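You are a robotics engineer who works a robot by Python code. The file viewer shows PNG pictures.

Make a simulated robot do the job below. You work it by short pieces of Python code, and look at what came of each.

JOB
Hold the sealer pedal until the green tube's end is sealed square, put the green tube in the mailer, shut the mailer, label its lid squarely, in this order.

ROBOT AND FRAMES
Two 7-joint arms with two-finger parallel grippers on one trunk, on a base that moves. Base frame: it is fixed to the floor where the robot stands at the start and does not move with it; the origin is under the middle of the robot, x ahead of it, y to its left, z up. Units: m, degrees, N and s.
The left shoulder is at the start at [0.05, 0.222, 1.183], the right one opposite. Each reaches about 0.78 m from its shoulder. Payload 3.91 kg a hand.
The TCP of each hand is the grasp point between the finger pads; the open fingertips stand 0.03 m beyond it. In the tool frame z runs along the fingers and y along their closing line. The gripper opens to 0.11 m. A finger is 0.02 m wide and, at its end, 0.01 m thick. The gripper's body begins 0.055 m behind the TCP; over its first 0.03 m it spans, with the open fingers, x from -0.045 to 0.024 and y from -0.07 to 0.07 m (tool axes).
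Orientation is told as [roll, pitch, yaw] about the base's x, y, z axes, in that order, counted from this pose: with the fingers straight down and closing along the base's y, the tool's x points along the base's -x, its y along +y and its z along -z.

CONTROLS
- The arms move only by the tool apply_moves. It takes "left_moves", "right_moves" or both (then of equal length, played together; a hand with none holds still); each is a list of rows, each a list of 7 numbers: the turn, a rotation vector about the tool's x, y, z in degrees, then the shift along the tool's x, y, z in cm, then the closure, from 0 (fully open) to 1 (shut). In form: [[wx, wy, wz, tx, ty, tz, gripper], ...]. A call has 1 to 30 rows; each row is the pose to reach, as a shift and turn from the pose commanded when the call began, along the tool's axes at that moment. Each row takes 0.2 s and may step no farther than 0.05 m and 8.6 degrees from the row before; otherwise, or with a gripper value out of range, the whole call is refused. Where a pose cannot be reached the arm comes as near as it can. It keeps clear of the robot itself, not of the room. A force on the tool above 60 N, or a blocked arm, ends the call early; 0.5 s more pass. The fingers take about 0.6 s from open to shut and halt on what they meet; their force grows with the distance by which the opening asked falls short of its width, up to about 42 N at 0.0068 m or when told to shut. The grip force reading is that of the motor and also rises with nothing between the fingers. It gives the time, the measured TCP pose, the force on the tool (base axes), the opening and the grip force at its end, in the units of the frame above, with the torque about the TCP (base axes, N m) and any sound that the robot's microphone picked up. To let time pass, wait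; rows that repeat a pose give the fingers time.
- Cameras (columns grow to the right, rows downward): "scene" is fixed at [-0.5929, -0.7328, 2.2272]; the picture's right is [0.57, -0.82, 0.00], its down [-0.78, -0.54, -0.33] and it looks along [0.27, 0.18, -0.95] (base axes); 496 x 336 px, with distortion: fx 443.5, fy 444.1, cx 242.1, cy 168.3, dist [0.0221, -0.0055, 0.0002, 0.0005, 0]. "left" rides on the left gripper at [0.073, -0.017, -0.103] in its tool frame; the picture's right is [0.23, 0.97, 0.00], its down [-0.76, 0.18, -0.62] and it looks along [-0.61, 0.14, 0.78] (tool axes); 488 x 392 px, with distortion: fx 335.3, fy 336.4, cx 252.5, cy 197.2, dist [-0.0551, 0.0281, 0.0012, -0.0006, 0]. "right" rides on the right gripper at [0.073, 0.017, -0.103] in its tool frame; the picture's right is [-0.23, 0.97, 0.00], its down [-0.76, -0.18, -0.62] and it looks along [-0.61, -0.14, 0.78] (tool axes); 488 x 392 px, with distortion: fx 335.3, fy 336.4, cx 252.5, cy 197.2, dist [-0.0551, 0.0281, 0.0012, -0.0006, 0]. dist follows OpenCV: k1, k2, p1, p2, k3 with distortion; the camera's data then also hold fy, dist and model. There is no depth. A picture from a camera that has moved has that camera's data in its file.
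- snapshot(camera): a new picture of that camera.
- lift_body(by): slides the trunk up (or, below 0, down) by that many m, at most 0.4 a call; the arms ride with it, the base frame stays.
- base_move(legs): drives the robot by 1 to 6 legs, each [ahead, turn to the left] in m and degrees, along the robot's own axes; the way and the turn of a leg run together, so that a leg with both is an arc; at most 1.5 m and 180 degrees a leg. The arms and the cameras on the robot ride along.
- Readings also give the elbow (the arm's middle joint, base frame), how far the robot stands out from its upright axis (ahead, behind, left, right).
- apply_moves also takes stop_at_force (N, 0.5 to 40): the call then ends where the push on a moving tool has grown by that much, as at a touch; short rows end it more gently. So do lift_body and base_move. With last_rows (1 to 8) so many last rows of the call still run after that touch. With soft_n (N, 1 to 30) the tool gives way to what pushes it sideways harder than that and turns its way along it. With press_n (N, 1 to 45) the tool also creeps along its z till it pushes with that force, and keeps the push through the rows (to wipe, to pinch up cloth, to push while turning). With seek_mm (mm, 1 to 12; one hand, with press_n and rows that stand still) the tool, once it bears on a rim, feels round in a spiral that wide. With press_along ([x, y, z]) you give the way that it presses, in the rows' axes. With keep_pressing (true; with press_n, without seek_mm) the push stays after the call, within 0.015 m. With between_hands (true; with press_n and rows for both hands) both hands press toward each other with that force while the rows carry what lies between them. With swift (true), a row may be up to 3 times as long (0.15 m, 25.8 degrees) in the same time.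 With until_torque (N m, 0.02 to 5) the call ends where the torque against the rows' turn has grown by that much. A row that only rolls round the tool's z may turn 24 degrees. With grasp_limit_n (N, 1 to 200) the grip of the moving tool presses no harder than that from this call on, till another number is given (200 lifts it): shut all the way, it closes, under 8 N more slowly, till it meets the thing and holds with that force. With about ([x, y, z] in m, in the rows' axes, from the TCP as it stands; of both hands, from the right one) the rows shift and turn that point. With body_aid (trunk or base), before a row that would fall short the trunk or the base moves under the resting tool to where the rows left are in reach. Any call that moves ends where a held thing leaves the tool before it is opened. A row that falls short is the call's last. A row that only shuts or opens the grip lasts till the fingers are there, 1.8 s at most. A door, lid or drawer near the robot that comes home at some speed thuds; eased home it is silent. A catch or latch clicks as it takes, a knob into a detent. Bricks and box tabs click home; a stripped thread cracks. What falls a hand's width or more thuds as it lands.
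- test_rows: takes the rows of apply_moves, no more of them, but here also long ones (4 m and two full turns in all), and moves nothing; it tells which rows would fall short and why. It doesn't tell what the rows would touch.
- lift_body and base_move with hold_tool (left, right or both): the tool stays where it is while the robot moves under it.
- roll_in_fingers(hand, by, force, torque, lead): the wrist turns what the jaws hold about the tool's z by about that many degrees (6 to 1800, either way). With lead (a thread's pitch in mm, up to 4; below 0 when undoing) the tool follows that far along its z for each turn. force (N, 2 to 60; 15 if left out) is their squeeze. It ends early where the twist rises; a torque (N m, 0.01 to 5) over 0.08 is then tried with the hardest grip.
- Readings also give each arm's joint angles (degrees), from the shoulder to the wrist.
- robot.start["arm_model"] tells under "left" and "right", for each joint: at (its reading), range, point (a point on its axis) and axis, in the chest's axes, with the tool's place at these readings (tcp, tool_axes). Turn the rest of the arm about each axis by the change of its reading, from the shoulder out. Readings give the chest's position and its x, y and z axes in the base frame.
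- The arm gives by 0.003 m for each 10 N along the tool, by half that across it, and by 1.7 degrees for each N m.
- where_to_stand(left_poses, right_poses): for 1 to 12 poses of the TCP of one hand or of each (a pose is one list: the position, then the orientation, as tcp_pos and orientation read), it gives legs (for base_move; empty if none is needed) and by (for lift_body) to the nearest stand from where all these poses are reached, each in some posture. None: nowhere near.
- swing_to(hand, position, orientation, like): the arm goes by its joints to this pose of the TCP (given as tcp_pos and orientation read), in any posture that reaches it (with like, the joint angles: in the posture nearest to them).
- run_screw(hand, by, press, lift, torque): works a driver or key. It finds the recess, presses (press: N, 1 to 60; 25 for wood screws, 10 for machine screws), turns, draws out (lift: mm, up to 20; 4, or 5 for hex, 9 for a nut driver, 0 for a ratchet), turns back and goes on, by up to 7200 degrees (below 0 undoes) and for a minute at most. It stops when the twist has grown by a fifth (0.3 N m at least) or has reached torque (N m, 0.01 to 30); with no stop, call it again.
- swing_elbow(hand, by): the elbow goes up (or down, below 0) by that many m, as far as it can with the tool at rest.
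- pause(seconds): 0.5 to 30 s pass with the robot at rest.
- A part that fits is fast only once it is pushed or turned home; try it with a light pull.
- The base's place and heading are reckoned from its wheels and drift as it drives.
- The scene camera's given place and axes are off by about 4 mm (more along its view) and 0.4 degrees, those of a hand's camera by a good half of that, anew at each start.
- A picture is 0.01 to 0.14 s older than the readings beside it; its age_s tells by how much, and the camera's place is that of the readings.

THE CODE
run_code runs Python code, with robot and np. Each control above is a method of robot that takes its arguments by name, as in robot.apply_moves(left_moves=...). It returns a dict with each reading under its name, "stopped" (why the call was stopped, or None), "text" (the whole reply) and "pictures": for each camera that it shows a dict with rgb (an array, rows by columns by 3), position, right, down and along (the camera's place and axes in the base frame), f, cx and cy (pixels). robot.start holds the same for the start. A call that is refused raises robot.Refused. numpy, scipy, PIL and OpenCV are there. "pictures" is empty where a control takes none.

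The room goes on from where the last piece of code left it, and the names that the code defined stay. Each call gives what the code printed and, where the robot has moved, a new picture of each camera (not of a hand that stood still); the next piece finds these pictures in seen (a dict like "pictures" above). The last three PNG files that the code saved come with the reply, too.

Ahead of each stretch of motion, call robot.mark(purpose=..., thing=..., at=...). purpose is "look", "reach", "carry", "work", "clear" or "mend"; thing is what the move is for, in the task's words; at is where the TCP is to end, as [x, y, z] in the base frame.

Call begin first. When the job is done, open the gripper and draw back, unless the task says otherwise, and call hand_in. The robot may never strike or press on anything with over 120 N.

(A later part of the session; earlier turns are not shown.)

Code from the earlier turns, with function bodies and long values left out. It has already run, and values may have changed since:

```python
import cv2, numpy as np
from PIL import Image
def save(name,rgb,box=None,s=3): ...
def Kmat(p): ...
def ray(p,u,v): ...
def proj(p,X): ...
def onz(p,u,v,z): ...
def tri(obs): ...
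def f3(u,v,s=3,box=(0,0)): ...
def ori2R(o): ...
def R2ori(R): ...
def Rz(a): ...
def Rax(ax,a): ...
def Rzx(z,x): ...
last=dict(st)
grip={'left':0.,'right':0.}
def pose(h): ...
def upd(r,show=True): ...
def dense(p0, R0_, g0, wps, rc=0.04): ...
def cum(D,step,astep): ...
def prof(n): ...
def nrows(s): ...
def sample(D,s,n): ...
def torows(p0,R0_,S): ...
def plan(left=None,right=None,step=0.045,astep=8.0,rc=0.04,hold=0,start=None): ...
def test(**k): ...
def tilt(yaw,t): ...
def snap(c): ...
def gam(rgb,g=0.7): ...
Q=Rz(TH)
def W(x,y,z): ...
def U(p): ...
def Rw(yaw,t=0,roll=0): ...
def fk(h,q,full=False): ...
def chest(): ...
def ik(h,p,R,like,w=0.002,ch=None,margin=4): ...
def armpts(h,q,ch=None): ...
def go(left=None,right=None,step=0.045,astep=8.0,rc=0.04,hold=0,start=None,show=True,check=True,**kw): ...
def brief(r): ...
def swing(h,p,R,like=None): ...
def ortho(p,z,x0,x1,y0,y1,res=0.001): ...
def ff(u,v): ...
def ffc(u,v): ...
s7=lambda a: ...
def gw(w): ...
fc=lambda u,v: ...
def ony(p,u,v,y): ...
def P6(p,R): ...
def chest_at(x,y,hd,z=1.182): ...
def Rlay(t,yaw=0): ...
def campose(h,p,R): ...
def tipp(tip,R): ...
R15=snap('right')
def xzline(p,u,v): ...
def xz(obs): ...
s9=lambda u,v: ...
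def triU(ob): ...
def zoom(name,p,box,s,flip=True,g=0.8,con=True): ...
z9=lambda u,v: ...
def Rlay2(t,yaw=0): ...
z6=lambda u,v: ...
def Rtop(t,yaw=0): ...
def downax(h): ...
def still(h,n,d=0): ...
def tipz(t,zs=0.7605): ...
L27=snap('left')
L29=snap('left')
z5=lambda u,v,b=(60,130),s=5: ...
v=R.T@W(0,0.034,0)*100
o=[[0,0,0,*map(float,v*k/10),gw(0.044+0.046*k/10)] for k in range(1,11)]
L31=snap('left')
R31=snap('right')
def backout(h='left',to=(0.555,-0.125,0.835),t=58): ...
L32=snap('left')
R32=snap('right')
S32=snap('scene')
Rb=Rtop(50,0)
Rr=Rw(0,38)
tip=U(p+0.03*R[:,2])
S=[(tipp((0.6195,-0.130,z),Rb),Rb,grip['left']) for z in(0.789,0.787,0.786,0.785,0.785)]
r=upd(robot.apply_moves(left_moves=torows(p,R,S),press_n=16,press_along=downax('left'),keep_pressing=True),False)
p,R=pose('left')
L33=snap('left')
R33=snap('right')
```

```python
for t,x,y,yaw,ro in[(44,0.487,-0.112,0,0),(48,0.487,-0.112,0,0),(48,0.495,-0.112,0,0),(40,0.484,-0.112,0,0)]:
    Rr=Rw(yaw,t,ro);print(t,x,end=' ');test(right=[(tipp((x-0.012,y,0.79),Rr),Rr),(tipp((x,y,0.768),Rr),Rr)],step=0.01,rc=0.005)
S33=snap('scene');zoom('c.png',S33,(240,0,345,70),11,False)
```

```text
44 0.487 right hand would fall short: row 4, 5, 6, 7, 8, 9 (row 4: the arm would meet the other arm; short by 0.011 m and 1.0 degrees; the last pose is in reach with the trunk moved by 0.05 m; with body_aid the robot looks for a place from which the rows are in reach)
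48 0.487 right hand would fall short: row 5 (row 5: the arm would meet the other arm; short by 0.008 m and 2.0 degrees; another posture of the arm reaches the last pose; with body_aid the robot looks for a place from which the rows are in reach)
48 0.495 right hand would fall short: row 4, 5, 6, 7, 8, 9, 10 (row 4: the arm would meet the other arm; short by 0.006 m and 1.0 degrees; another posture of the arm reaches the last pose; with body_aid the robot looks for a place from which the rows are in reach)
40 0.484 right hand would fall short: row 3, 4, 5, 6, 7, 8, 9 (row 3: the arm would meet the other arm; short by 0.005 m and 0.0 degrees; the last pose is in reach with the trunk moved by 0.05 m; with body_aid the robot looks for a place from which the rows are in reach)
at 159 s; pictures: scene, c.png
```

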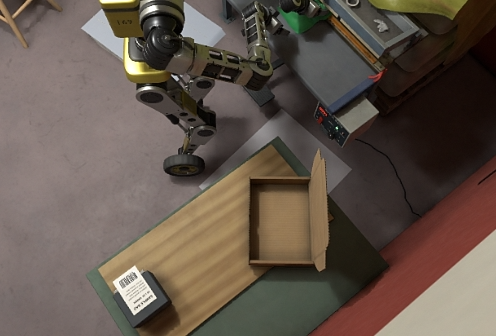

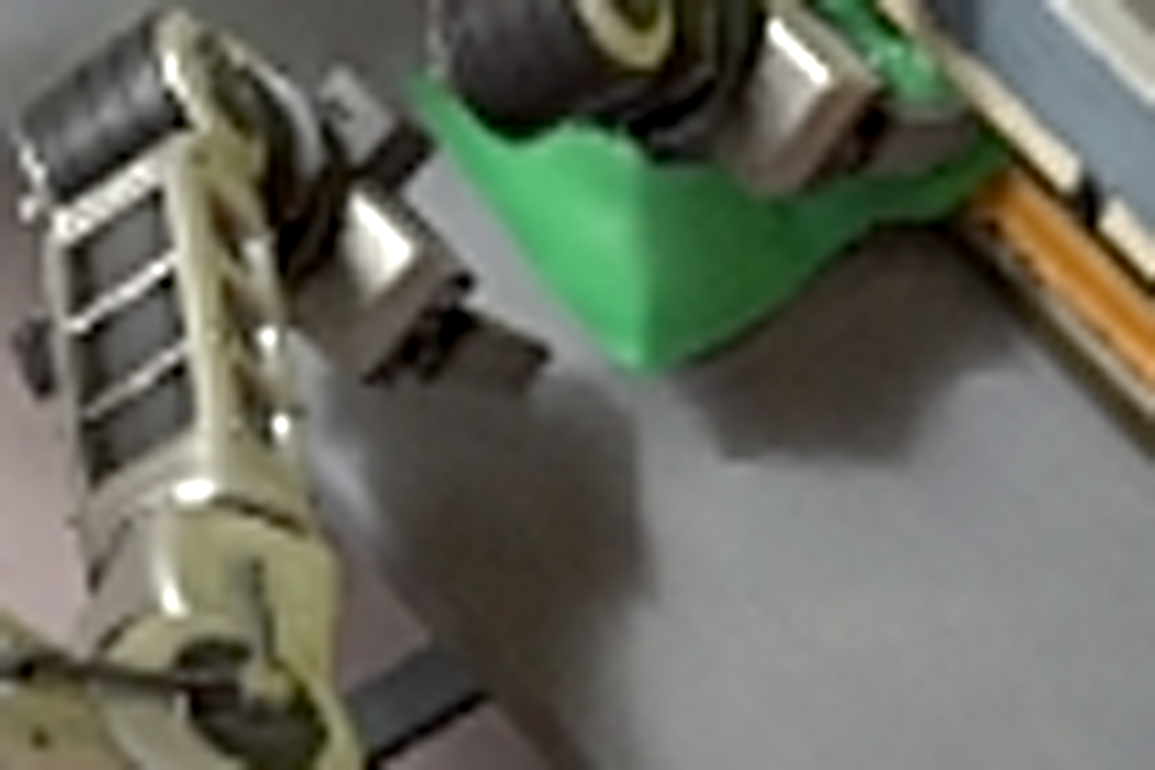

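```python
for t,x,y,yaw,ro in[(52,0.485,-0.112,0,0),(55,0.487,-0.112,0,0),(50,0.484,-0.112,0,0),(50,0.485,-0.112,8,0),(52,0.487,-0.112,12,0)]:
    Rr=Rw(yaw,t,ro);print(t,x,yaw,end=' ');test(right=[(tipp((x-0.025,y,0.783),Rr),Rr),(tipp((x,y,0.777),Rr),Rr),(tipp((x,y,0.769),Rr),Rr)],step=0.01,rc=0.004)
```

```text
52 0.485 0 right hand would fall short: row 4, 5, 6, 7, 8, 9 (row 4: joint 5 at its end (1 is at the shoulder); short by 0.005 m and 3.0 degrees; another posture of the arm reaches the last pose; with body_aid the robot looks for a place from which the rows are in reach)
55 0.487 0 right hand would fall short: row 4, 5, 6, 7, 8, 9 (row 4: joint 3, 5 at its end (1 is at the shoulder); short by 0.005 m and 3.0 degrees; another posture of the arm reaches the last pose; with body_aid the robot looks for a place from which the rows are in reach)
50 0.484 0 every row is in reach
50 0.485 8 right hand would fall short: row 4, 5, 6, 7, 8, 9 (row 4: joint 5 at its end (1 is at the shoulder); short by 0.006 m and 3.0 degrees; another posture of the arm reaches the last pose; with body_aid the robot looks for a place from which the rows are in reach)
52 0.487 12 right hand would fall short: row 4, 5, 6, 7, 8, 9 (row 4: joint 5 at its end (1 is at the shoulder); short by 0.009 m and 5.0 degrees; another posture of the arm reaches the last pose; with body_aid the robot looks for a place from which the rows are in reach)
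at 159 s; pictures: scene
```

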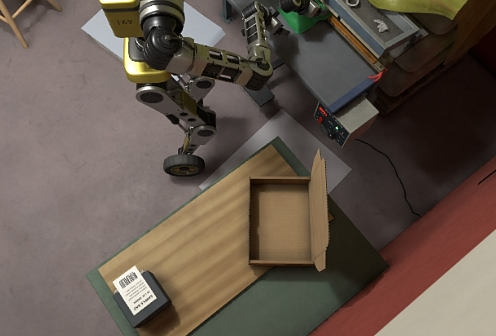

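```python
s11=lambda u,v:f3(u,v,11,(240,0))
print(triU([(R33,*fc(1015,378)),(S33,*s11(650,377))]),triU([(R33,*fc(270,528)),(S33,*s11(410,75))]))
for z in(0.764,0.772):print([U(onz(S33,*s11(*a),z)) for a in[(600,335),(545,275),(490,200),(440,125)]])
```

```text
(array([ 0.47  , -0.1828,  0.7731]), 0.0028) (array([ 0.4917, -0.0262,  0.7622]), 0.0023)
[array([ 0.4747, -0.1518,  0.764 ]), array([ 0.4753, -0.1205,  0.764 ]), array([ 0.4799, -0.0839,  0.764 ]), array([ 0.486, -0.048,  0.764])]
[array([ 0.4702, -0.1558,  0.772 ]), array([ 0.4708, -0.1246,  0.772 ]), array([ 0.4754, -0.0882,  0.772 ]), array([ 0.4815, -0.0525,  0.772 ])]
at 159 s; pictures: none, as the robot has not moved
```

```python
print('jaw corner',xz([(R15,*fc(700,210)),(L27,*fc(700,432)),(L29,*fc(700,650)),(L33,*fc(700,447))]),xz([(L27,*fc(700,465)),(L29,*fc(700,680)),(L33,*fc(700,465))]))
p,R=pose('left');tip=U(p+0.03*R[:,2])
def contact2tip(c,t): return (c[0]+0.01*np.cos(np.radians(t)),c[1],c[2]+0.01*np.sin(np.radians(t)))
c=(tip[0]-0.01*np.cos(np.radians(51)),tip[1],tip[2]-0.01*np.sin(np.radians(51)));print(c)
S=[(tipp(contact2tip((c[0]-0.002*k/3,c[1],c[2]),51-2*k),Rtop(51-2*k)),Rtop(51-2*k),grip['left']) for k in(1,2,3)];S.append(S[-1])
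r=upd(robot.apply_moves(left_moves=torows(p,R,S),press_n=16,press_along=downax('left'),keep_pressing=True),False);brief(r);print(U(r['left_torque']))
for t,x in[(46,0.499),(46,0.495),(48,0.497)]:
    Rr=Rw(-3,t,0);print(t,x,end=' ');test(right=[(tipp((x-0.025,-0.108,0.787),Rr),Rr),(tipp((x,-0.108,0.781),Rr),Rr),(tipp((x,-0.108,0.769),Rr),Rr)],step=0.01,rc=0.004)
```

```text
jaw corner (array([0.6111, 0.8161]), [0.0002, 0.0006, 0.0, 0.0005]) (array([0.6076, 0.8279]), [0.0006, 0.0003, 0.0003])
(np.float64(0.6143862463349695), np.float64(-0.13073559066014506), np.float64(0.7783489574092208))
t 160.1 stopped: None
left U [ 0.5992 -0.1313  0.8062] ori [   0.    45.1 -179.9] F [-0.2  1.5 17.5] w 0.0844 g 0.3 q [72.7, 23.1, -111.4, 72.6, -148.0, 68.3, 112.9]
right U [ 0.4115 -0.1155  0.82  ] ori [ -0.  -37.9   0.2] F [ 0.  -0.7 -0.3] w 0.0906 g 0.0 q [63.1, 5.0, -102.3, 90.6, -154.2, 59.8, -109.1]
[ 0.2818 -0.2561  0.    ]
46 0.499 every row is in reach
46 0.495 every row is in reach
48 0.497 every row is in reach
at 160 s; pictures: scene, left
```

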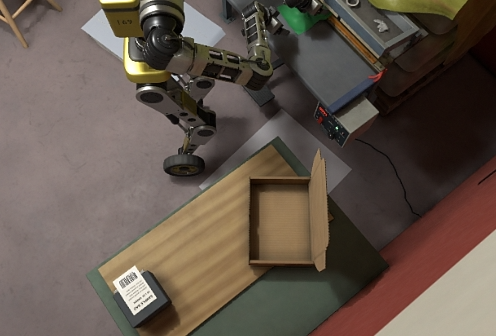

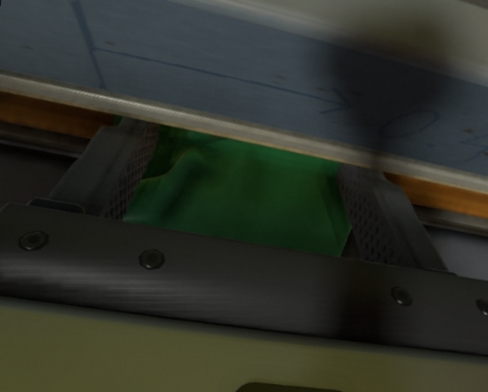

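```python
Rr=Rw(-3,46,0)
robot.mark(purpose="mend",thing="green tube",at=tipp((0.45,-0.108,0.768),Rr).tolist())
r=go(right=[(tipp((0.475,-0.108,0.792),Rr),Rr),(tipp((0.501,-0.108,0.787),Rr),Rr),(tipp((0.501,-0.108,0.772),Rr),Rr)],step=0.01,rc=0.004,show=False)
p,R=pose('right');print(U(p+0.03*R[:,2]),(Q.T@R)[:,1])
S=[(tipp((0.501,-0.108,z),Rr),Rr,grip['right']) for z in(0.769,0.767,0.766,0.7655)]+[(tipp((0.501-0.05*k/10,-0.108,0.7655),Rr),Rr,grip['right']) for k in range(1,11)]
r=upd(robot.apply_moves(right_moves=torows(p,R,S),press_n=12,press_along=downax('right'),keep_pressing=True),False);brief(r);print(U(r['right_torque']))
L34=snap('left');R34=snap('right');S34=snap('scene');zoom('a.png',L34,(0,110,488,392),3);zoom('b.png',R34,(0,110,488,392),3);zoom('c.png',S34,(240,0,345,70),11,False)
```

```text
[ 0.5    -0.1075  0.7703] [ 0.0571  0.9984 -0.0012]
t 166.6 stopped: None
left U [ 0.5979 -0.1316  0.8069] ori [  0.   44.8 179.7] F [-4.6  1.7 16. ] w 0.0841 g 0.0 q [73.0, 23.5, -111.2, 73.5, -147.6, 68.4, 112.5]
right U [ 0.4337 -0.1089  0.7884] ori [  0.1 -47.8  -2.9] F [ 9.8 -1.  12.2] w 0.0903 g 0.1 q [70.4, -4.5, -122.1, 81.3, -166.2, 51.5, -79.5]
[-0.0396 -0.4328  0.08  ]
at 167 s; pictures: scene, right, left, a.png, b.png, c.png
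```

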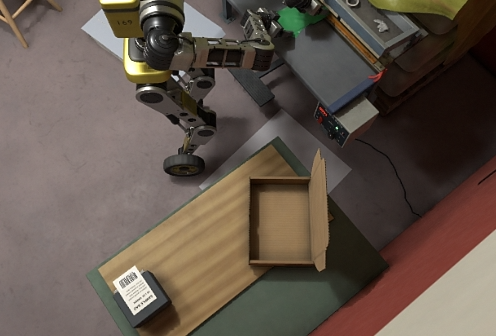

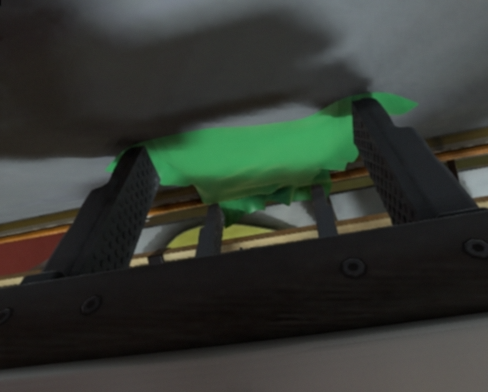

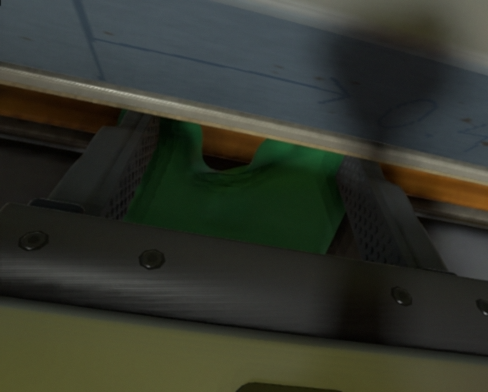

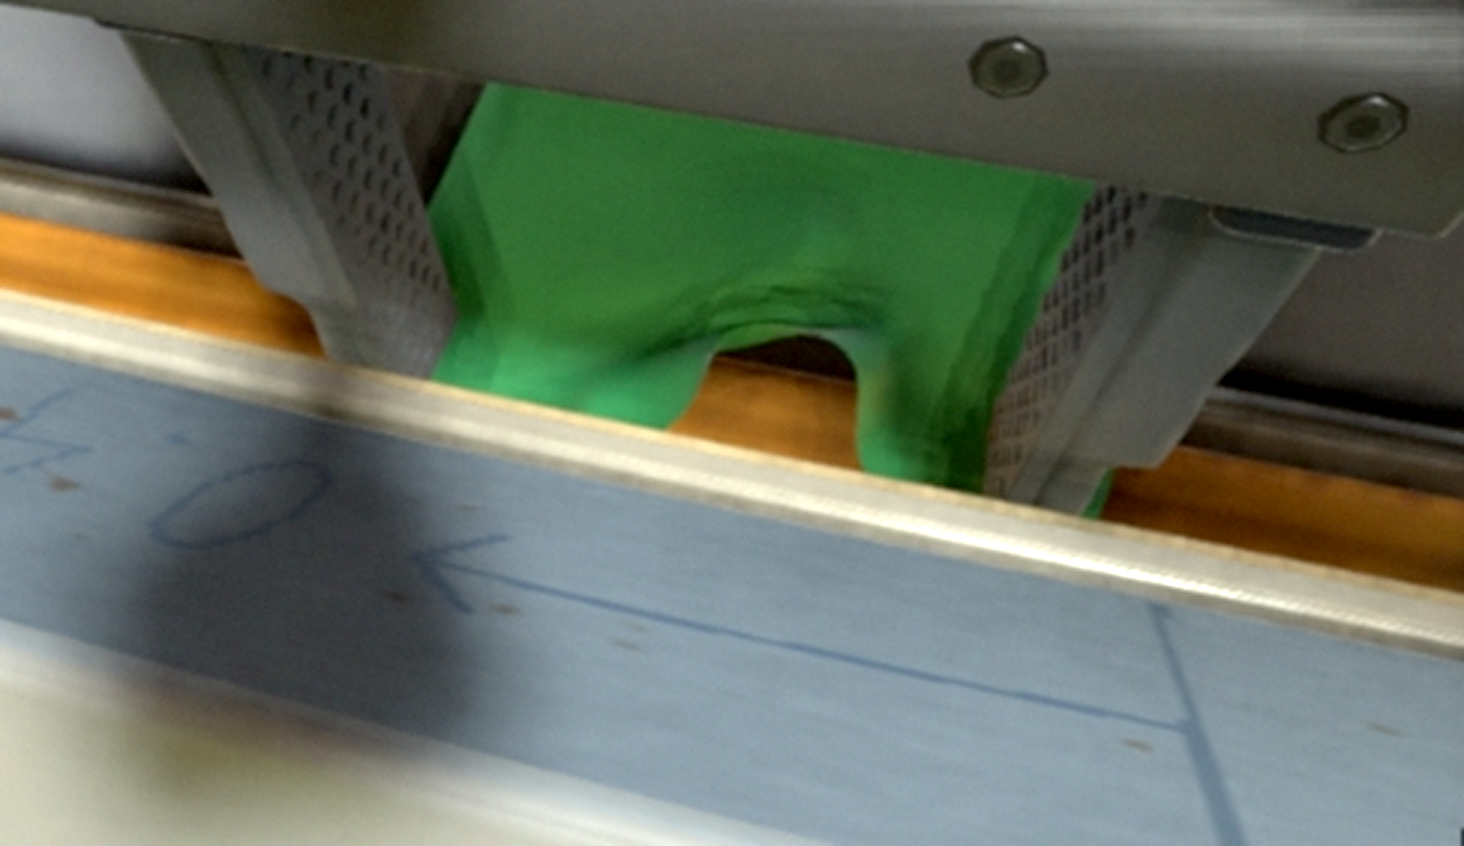

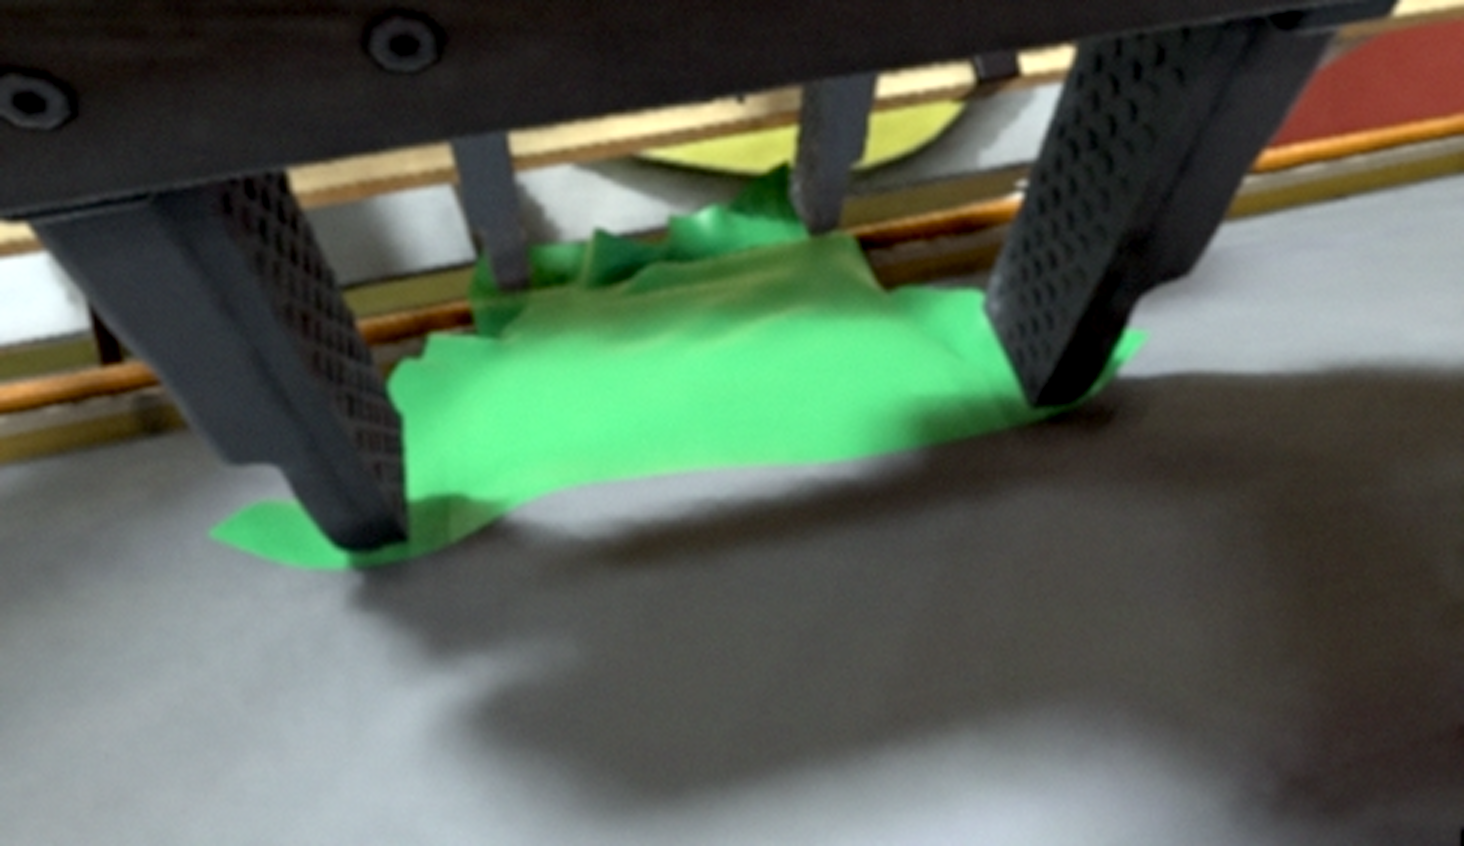

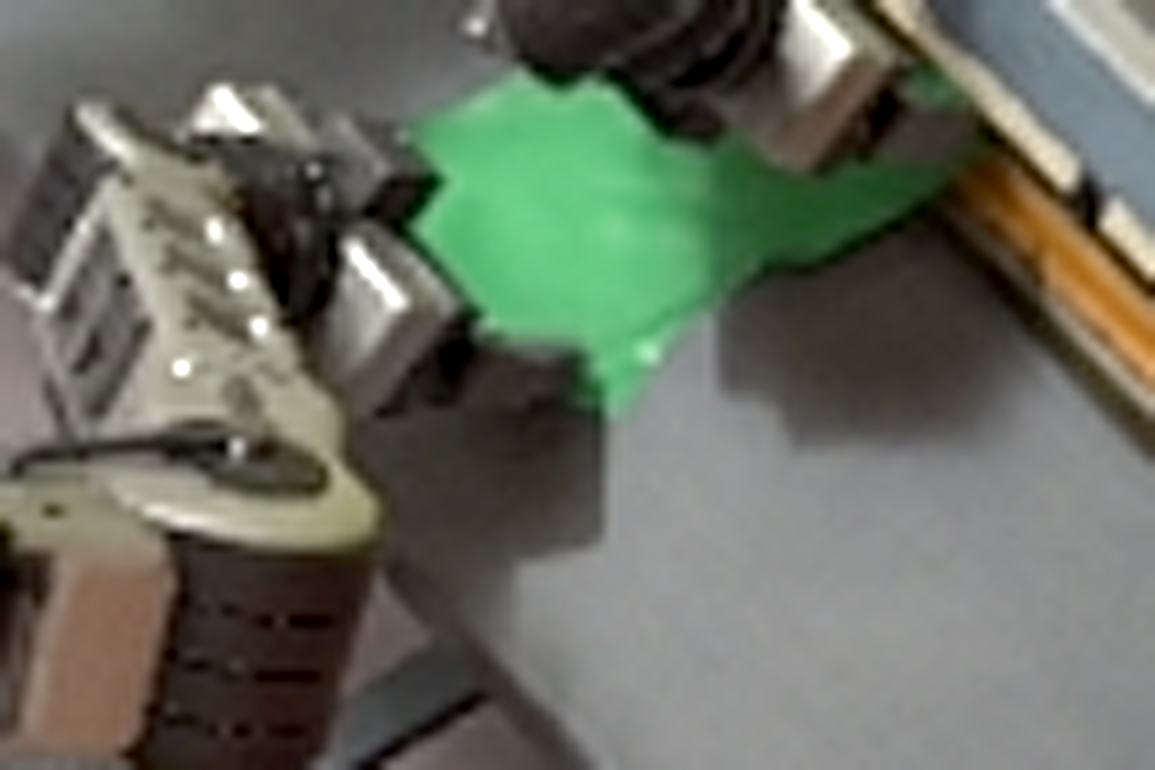

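```python
p,R=pose('right');tr=U(p+0.03*R[:,2]);Rr=Rw(0,38)
robot.mark(purpose="mend",thing="green tube",at=tipp((0.38,-0.14,0.81),Rr).tolist())
r=go(right=[(tipp((tr[0]+0.006,tr[1],tr[2]+0.006),R),R),(tipp((tr[0],tr[1]-0.005,0.792),R),R),(tipp((0.385,-0.135,0.815),Rr),Rr,gw(0.11))],step=0.012,rc=0.004,show=False)
p,R=pose('left');tip=U(p+0.03*R[:,2])
r=go(left=[(tipp((tip[0]-0.007,tip[1],tip[2]+0.011),R),R),(tipp((0.59,tip[1],0.815),R),R),(tipp((0.555,-0.13,0.84),Rtop(56)),Rtop(56),gw(0.11))],step=0.012,rc=0.006)
L35=snap('left');R35=snap('right');S35=snap('scene');zoom('a.png',L35,(0,110,488,392),3);zoom('b.png',R35,(80,130,350,330),5)
Image.fromarray(np.hstack([gam(ortho(x,0.775,0.42,0.68,-0.24,0.0,0.0004),0.6) for x in(L35,S35)])).save('c.png')
```

```text
t 171.3 stopped: None
left U [ 0.5319 -0.1278  0.8474] ori [  0.   54.6 180. ] F [ 0.3  0.1 -0.1] w 0.1075 g 0.0 q [74.6, 23.5, -113.7, 92.0, -157.2, 88.6, 124.5]
right U [ 0.3643 -0.134   0.8335] ori [  0.4 -36.5  -0.4] F [ 0.2 -0.   0.1] w 0.1074 g 0.0 q [85.7, 3.8, -125.3, 104.3, -149.4, 53.5, -81.7]
at 171 s; pictures: scene, right, left, a.png, b.png, c.png
```

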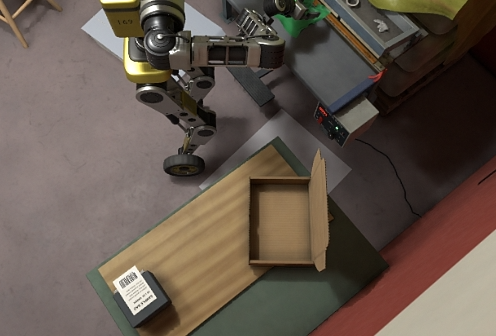

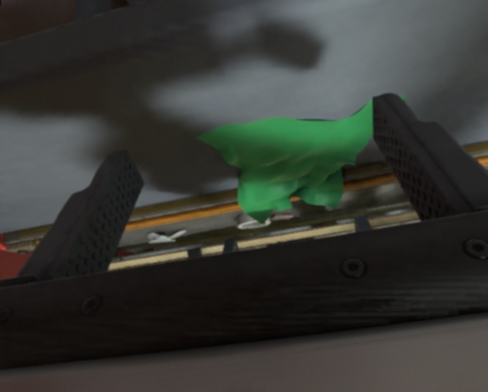

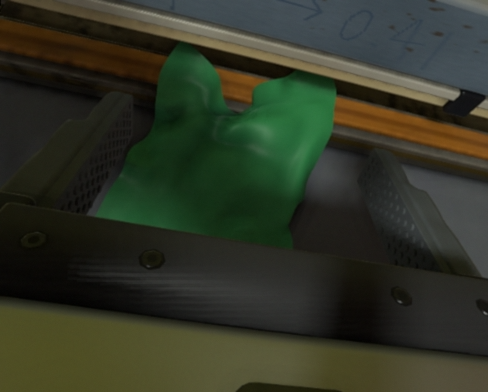

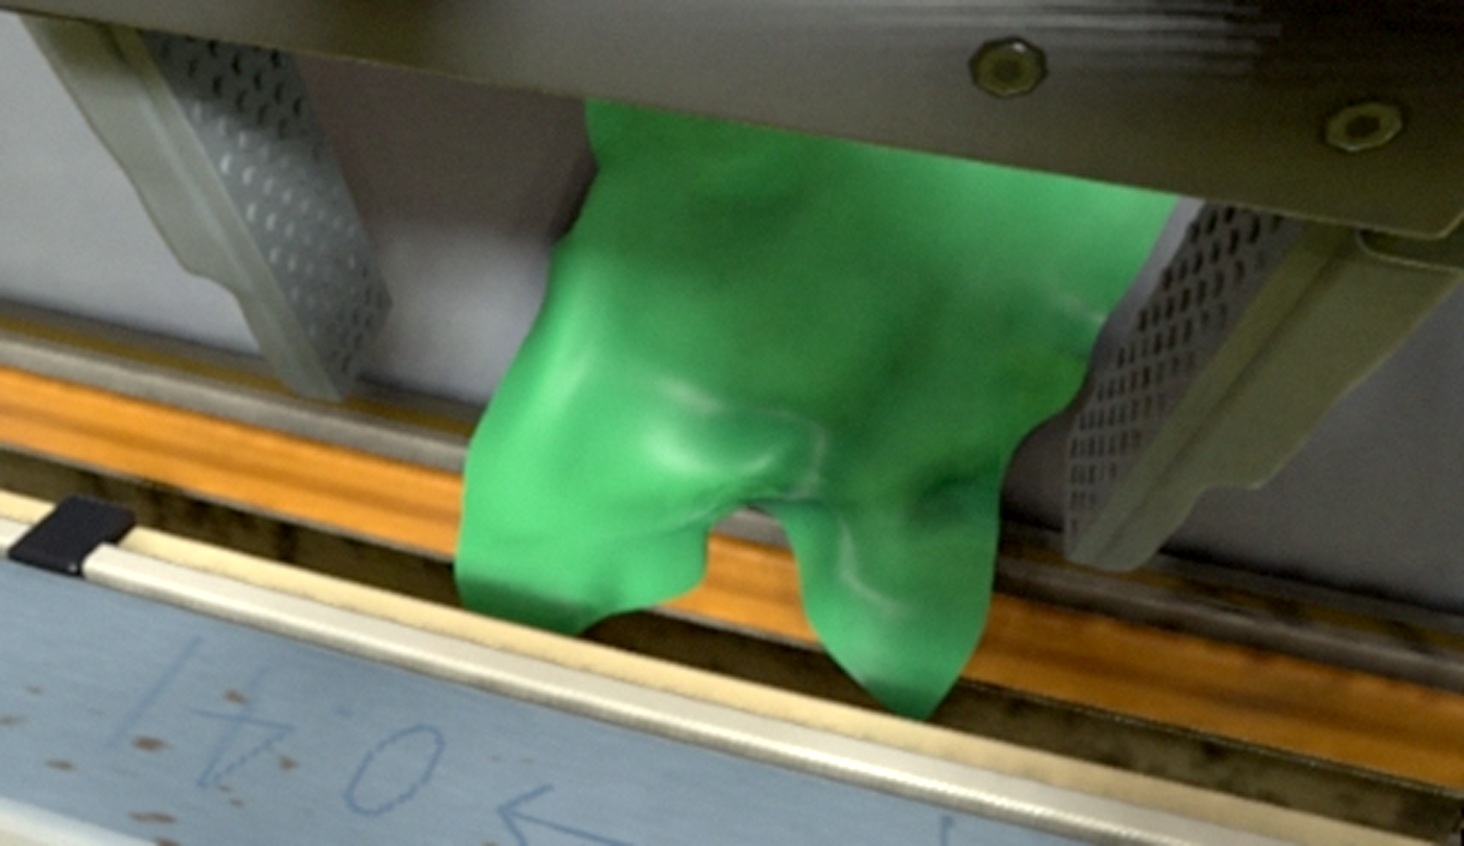

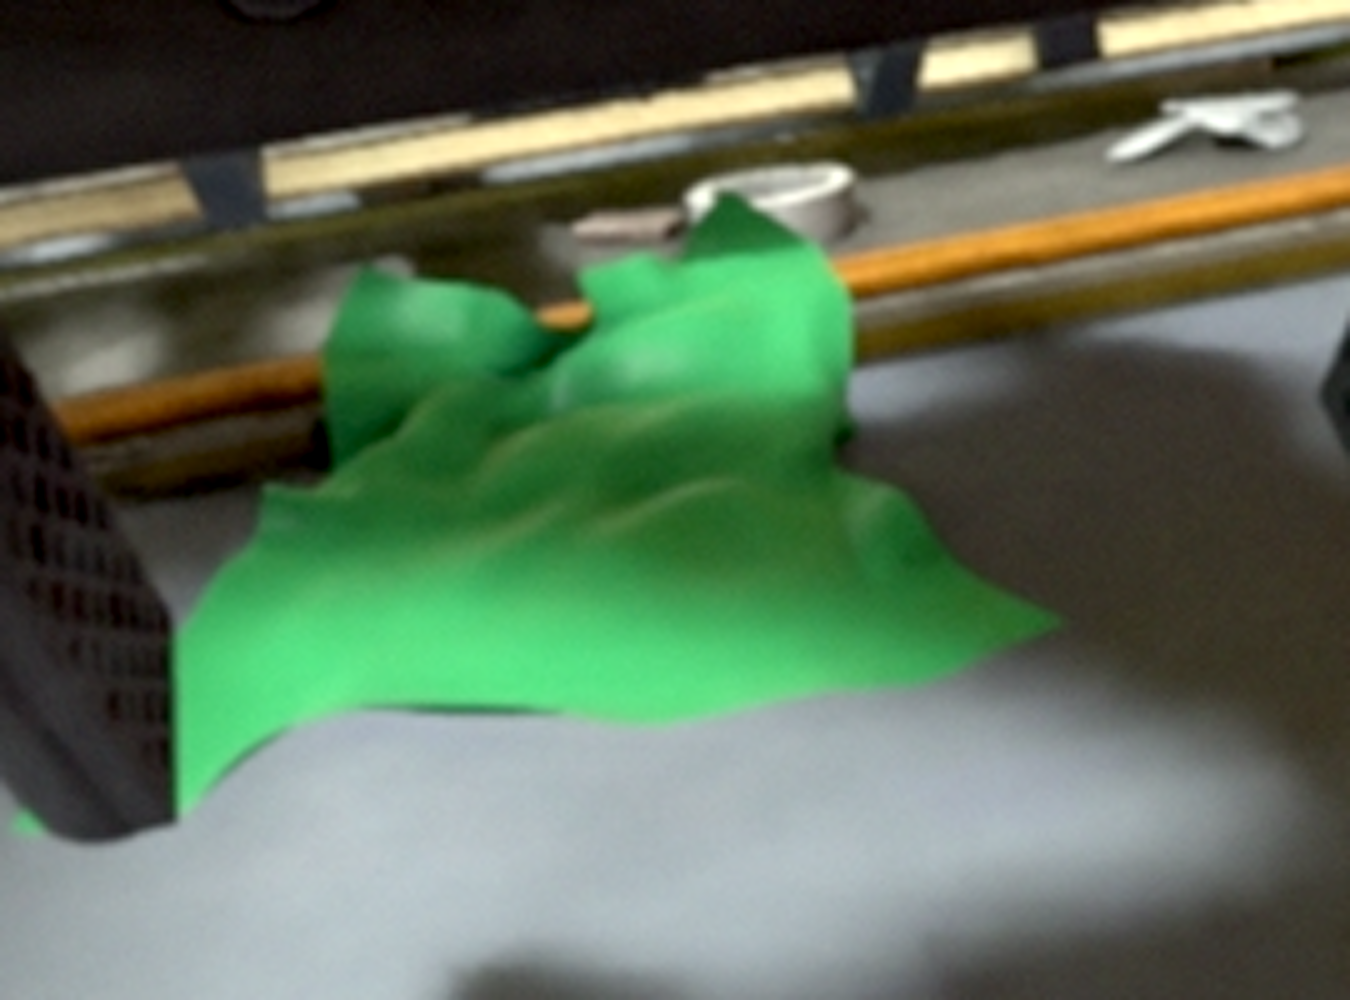

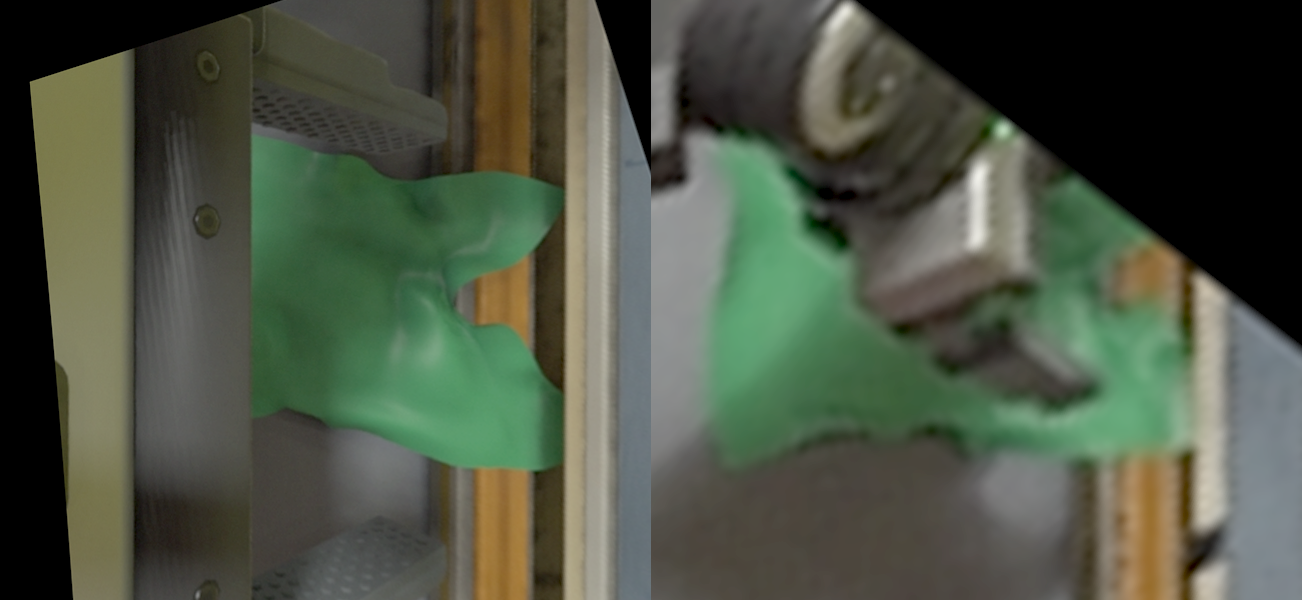

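```python
c,Rc=chest()
def flipw(q): q=np.array(q,float);return np.array([*q[:4],q[4]+180 if q[4]<0 else q[4]-180,-q[5],q[6]+180 if q[6]<0 else q[6]-180])
for dz in(0.15,0.22,0.30):
    chl=(c-[0,0,dz],Rc);print('dz',dz)
    for y in(-0.018,0.02):
        R=Rtop(52);q,e,ea=ik('left',tipp((0.628,y,0.787),R),R,last['left_joint angles'],ch=chl);print(' L',y,q.round(0),round(e,2),round(ea,1),armpts('left',q,chl)[0].round(2))
    for y in(-0.237,-0.26):
        R=Rw(0,52);q,e,ea=ik('right',tipp((0.628,y,0.787),R),R,last['right_joint angles'],ch=chl);print(' R',y,q.round(0),round(e,2),round(ea,1),armpts('right',q,chl)[0].round(2))
for n,a in dict(tipP=(925,715),innerP=(805,620),sideP=(990,620),notch=(755,510),sideM=(458,560),innerM=(705,570),cornerM=(570,635)).items(): print(n,U(onz(L35,*fc(*a),0.781)))
```

```text
dz 0.15
 L -0.018 [  90.   52. -111.  111. -151.   81.  109.] 0.0 0.0 [0.46 0.25 1.02]
 L 0.02 [  90.   60. -112.  115. -153.   79.  107.] 0.0 0.0 [0.44 0.29 1.02]
 R -0.237 [  86.   -7. -111.   47. -113.   26. -137.] 0.0 0.0 [ 0.19 -0.31  1.  ]
 R -0.26 [  85.   -5. -108.   45. -111.   26. -144.] 0.0 0.0 [ 0.18 -0.32  1.  ]
dz 0.22
 L -0.018 [  96.   55. -105.  114. -143.   86.  101.] 0.0 0.0 [0.45 0.27 0.98]
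 L 0.02 [  96.   63. -105.  119. -145.   85.   98.] 0.0 0.0 [0.44 0.3  0.97]
 R -0.237 [  91.   -4. -103.   52. -111.   34. -142.] 0.0 0.0 [ 0.18 -0.32  0.96]
 R -0.26 [  90.   -2. -100.   51. -109.   34. -147.] 0.0 0.0 [ 0.18 -0.33  0.96]
dz 0.3
 L -0.018 [ 103.   56.  -98.  114. -134.   92.   92.] 0.0 0.0 [0.45 0.27 0.92]
 L 0.02 [ 103.   63.  -97.  119. -135.   91.   89.] 0.0 0.0 [0.43 0.31 0.91]
 R -0.237 [  96.   -3.  -93.   52. -107.   44. -149.] 0.0 0.0 [ 0.18 -0.32  0.91]
 R -0.26 [  95.   -2.  -91.   51. -106.   44. -153.] 0.0 0.0 [ 0.17 -0.33  0.91]
tipP [ 0.6391 -0.0769  0.781 ]
innerP [ 0.6222 -0.1059  0.781 ]
sideP [ 0.6124 -0.0688  0.781 ]
notch [ 0.5986 -0.1203  0.781 ]
sideM [ 0.6276 -0.1847  0.781 ]
innerM [ 0.6155 -0.1288  0.781 ]
cornerM [ 0.6402 -0.1569  0.781 ]
at 171 s; pictures: none, as the robot has not moved
```

```python
robot.mark(purpose="mend",thing="green tube",at=tipp((0.627,-0.227,0.789),Rw(0,58)).tolist())
r=upd(robot.lift_body(by=-0.2,hold_tool="both"),False);brief(r)
RX=lambda a:Q@Rax([1,0,0],a)@Q.T
Rl=RX(2.5)@Rtop(58);Rr=RX(-2.5)@Rw(0,58)
yl=-0.082+0.055;yr=-0.172-0.055
kw=dict(left=[(tipp((0.565,yl,0.835),Rl),Rl,gw(0.10))],right=[(tipp((0.43,-0.20,0.825),Rw(0,45)),Rw(0,45),gw(0.10)),(tipp((0.565,yr,0.835),Rr),Rr,gw(0.10))],step=0.025,astep=5)
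r=go(**kw)
L36=snap('left');R36=snap('right');zoom('a.png',L36,(0,110,488,392),3);zoom('b.png',R36,(0,110,488,392),3)
```

```text
t 171.8 stopped: None
left U [ 0.5318 -0.1281  0.8474] ori [  0.   54.6 179.9] F [-0.2  0.4  0.3] w 0.1075 g 0.0 q [74.6, 23.5, -113.7, 91.9, -157.2, 88.5, 124.5]
right U [ 0.3643 -0.134   0.8334] ori [  0.4 -36.5  -0.4] F [ 0.5 -0.2  0.5] w 0.1074 g 0.0 q [85.7, 3.8, -125.3, 104.3, -149.4, 53.5, -81.7]
   right hand out of reach, approached as far as the arm can: row 1
Traceback (most recent call last):
  File "code72", line 8, in <module>
    r=go(**kw)
  File "code11", line 6, in go
    if 'fall short' in t['text']: raise RuntimeError(t['text'])
                                  ^^^^^^^^^^^^^^^^^^^^^^^^^^^^^
RuntimeError: right hand would fall short: row 1, 2, 3, 9, 10, 11 (row 1: the arm would meet the other arm; short by 0.009 m and 1.0 degrees; another posture of the arm reaches the last pose; with body_aid the robot looks for a place from which the rows are in reach)
at 172 s; pictures: scene
```

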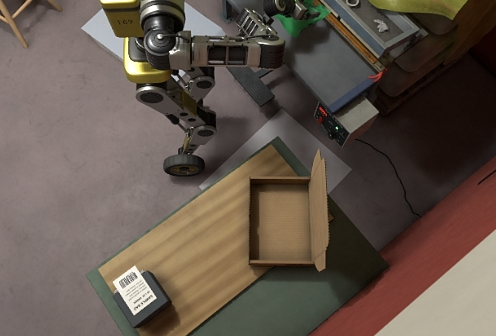

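```python
print(last['chest position'])
Rr0=Rw(0,42)
kw=dict(left=[(tipp((0.565,yl,0.84),RX(2.5)@Rtop(52)),RX(2.5)@Rtop(52),gw(0.10))],right=[(tipp((0.38,-0.18,0.815),Rw(0,38)),Rw(0,38)),(tipp((0.42,yr,0.83),Rr0),Rr0,gw(0.10))],step=0.025,astep=5)
r=go(**kw)
r=upd(robot.lift_body(by=-0.2,hold_tool="both"),False);brief(r);print(last['chest position'])
test(left=[(tipp((0.565,yl,0.835),Rl),Rl,gw(0.10))],right=[(tipp((0.565,yr,0.835),Rr),Rr,gw(0.10))],step=0.025,astep=5)
```

```text
[0.0078, 0.0243, 1.1821]
t 174.1 stopped: None
left U [ 0.5415 -0.0284  0.858 ] ori [ -3.8  51.9 176.9] F [0.6 0.1 0.1] w 0.1006 g 0.0 q [78.8, 41.3, -118.8, 108.8, -159.1, 86.9, 123.9]
right U [ 0.3987 -0.2287  0.8545] ori [ -0.  -41.9   0.4] F [-0.5  0.5 -1. ] w 0.0995 g 0.0 q [87.9, 16.7, -124.9, 100.6, -153.6, 41.2, -89.8]
t 177.6 stopped: None
left U [ 0.5419 -0.0287  0.8588] ori [ -3.8  51.8 176.8] F [-0.9 -0.6  0. ] w 0.1006 g 0.1 q [102.9, 50.0, -106.0, 124.0, -135.3, 98.6, 106.4]
right U [ 0.3994 -0.2286  0.8545] ori [ -0.  -41.9   0.4] F [0.4 0.6 0.1] w 0.0995 g 0.1 q [119.5, 20.8, -119.5, 112.3, -114.1, 41.6, -106.9]
[0.0086, 0.0264, 0.9827]
every row is in reach
at 178 s; pictures: scene, right, left
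```

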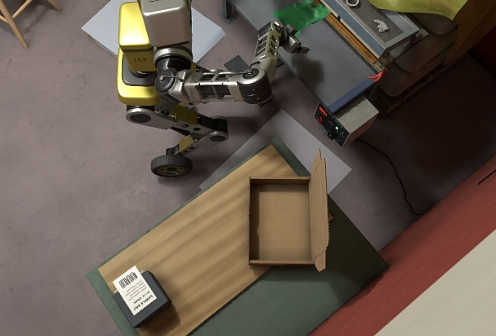

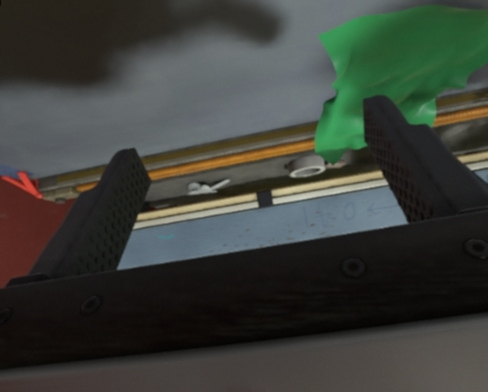

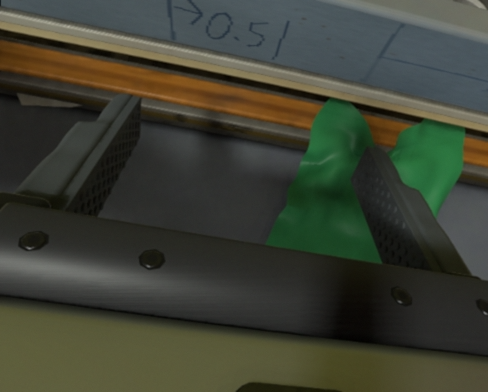

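```python
L36=seen['left'];print([U(onz(L36,*a,0.779)) for a in[(250,85),(250,113),(335,98),(312,122),(370,122)]])
robot.mark(purpose="mend",thing="green tube",at=tipp((0.627,yr,0.79),Rr).tolist())
r=go(left=[(tipp((0.59,yl,0.817),Rl),Rl,gw(0.10))],right=[(tipp((0.53,yr,0.835),Rr),Rr,gw(0.10)),(tipp((0.59,yr,0.817),Rr),Rr,gw(0.10))],step=0.025,astep=5,show=False)
r=go(left=[(tipp((0.621,yl,0.7975),Rl),Rl),(tipp((0.6265,yl,0.794),Rl),Rl)],right=[(tipp((0.621,yr,0.7975),Rr),Rr),(tipp((0.6265,yr,0.794),Rr),Rr)],step=0.006,rc=0.004,stop_at_force=5)
L37=snap('left');R37=snap('right');zoom('a.png',L37,(0,110,488,392),3);zoom('b.png',R37,(0,110,488,392),3)
```

```text
[array([ 0.6325, -0.0245,  0.779 ]), array([ 0.6118, -0.0275,  0.779 ]), array([ 0.6363, -0.0851,  0.779 ]), array([ 0.6143, -0.0703,  0.779 ]), array([ 0.6234, -0.1121,  0.779 ])]
t 181.6 stopped: stopped in row 6 (right hand): the force on the tool changed by as much as was asked; the commanded pose now lies on the row's line, as far along as the tool got
left U [ 0.5789 -0.0279  0.8248] ori [ -4.7  57.7 175.8] F [-0.7 -0.8 -0.2] w 0.1006 g 0.1 q [97.8, 49.9, -110.9, 118.5, -148.1, 93.3, 107.6]
right U [ 0.5786 -0.2267  0.8228] ori [ -4.8 -57.8   3.8] F [-1.4 -0.   0.4] w 0.0995 g 0.1 q [100.0, -1.0, -118.2, 68.4, -131.4, 28.6, -106.6]
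   stopped in row 6 (right hand): the force on the tool changed by as much as was asked; the commanded pose now lies on the row's line, as far along as the tool got
at 182 s; pictures: scene, right, left, a.png, b.png
```

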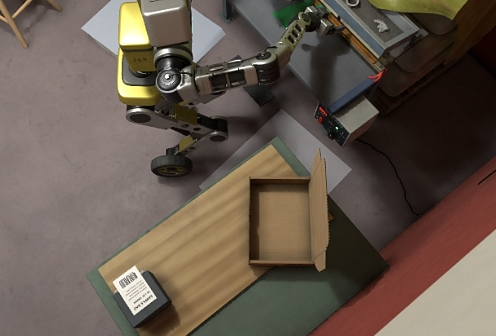

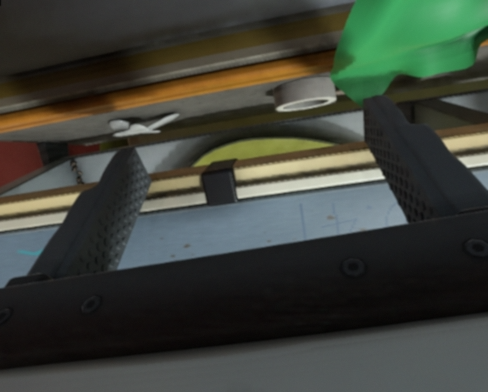

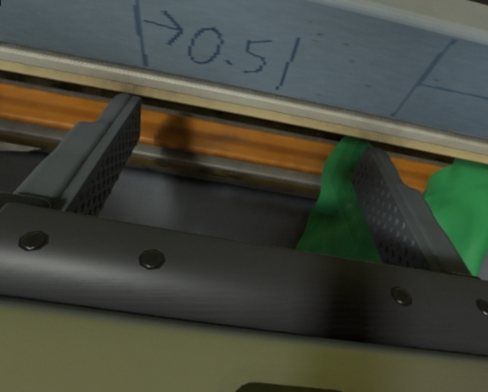

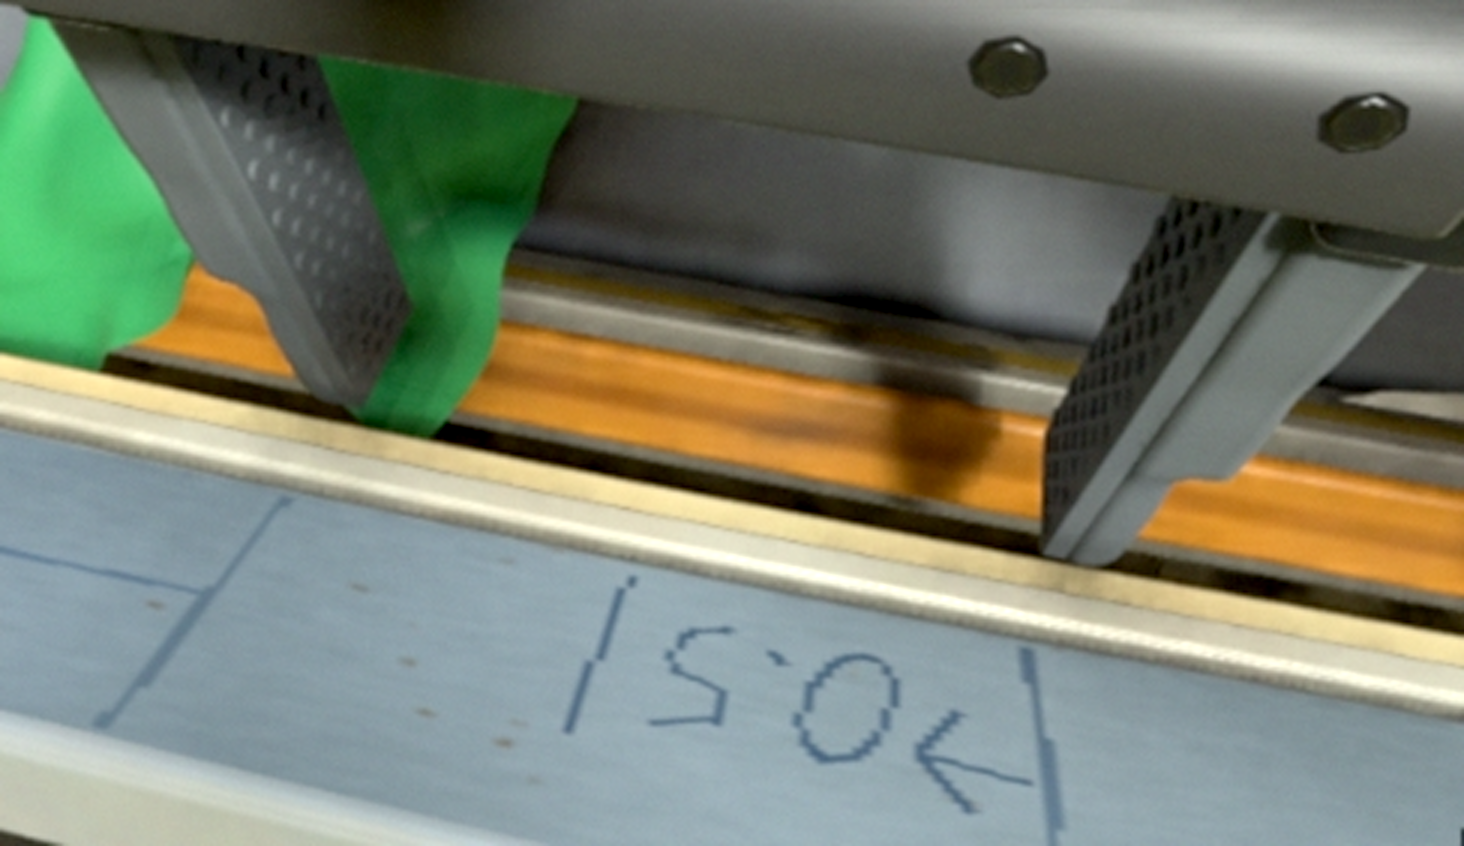

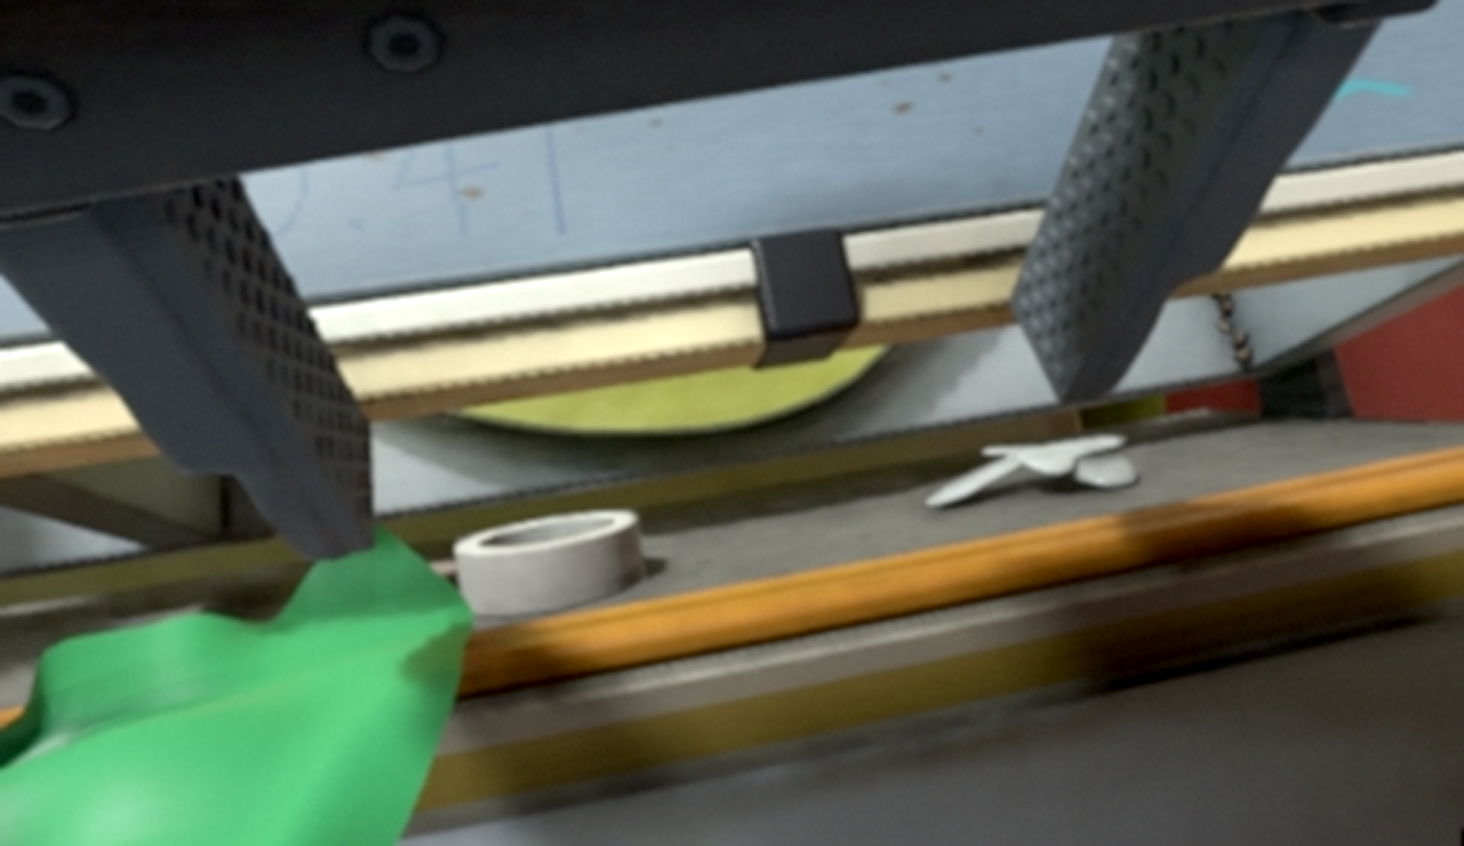

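```python
import inspect
ps={c:snap(c) for c in ['scene','left','right']}
for h in ['left','right']:
    print(h,U(pose(h)[0]) )
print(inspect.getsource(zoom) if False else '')
zoom('a.png',ps['left'],(0,0,488,392),3)
zoom('b.png',ps['right'],(0,0,488,392),3)
zoom('c.png',ps['scene'],(0,0,496,336),3,False)
print(last['text'] if 'text' in last else last)
```

```text
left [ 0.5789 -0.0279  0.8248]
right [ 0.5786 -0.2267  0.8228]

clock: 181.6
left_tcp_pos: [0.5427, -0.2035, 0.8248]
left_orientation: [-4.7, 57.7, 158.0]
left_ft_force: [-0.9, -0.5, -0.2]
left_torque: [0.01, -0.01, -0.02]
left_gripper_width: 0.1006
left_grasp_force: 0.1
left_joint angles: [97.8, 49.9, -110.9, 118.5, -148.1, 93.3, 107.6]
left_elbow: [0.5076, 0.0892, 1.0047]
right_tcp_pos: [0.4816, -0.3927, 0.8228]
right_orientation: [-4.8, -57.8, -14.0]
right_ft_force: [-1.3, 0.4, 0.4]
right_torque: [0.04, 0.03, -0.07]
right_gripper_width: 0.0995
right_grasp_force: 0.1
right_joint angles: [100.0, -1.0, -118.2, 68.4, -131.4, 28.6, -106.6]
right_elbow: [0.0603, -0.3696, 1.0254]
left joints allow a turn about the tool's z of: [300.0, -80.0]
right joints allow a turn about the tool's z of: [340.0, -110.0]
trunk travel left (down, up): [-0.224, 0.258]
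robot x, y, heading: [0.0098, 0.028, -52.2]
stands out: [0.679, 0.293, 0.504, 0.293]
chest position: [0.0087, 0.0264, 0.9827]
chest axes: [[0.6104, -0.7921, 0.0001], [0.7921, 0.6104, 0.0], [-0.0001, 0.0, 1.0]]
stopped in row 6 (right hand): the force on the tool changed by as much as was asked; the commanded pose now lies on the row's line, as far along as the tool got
at 182 s; pictures: a.png, b.png, c.png
```

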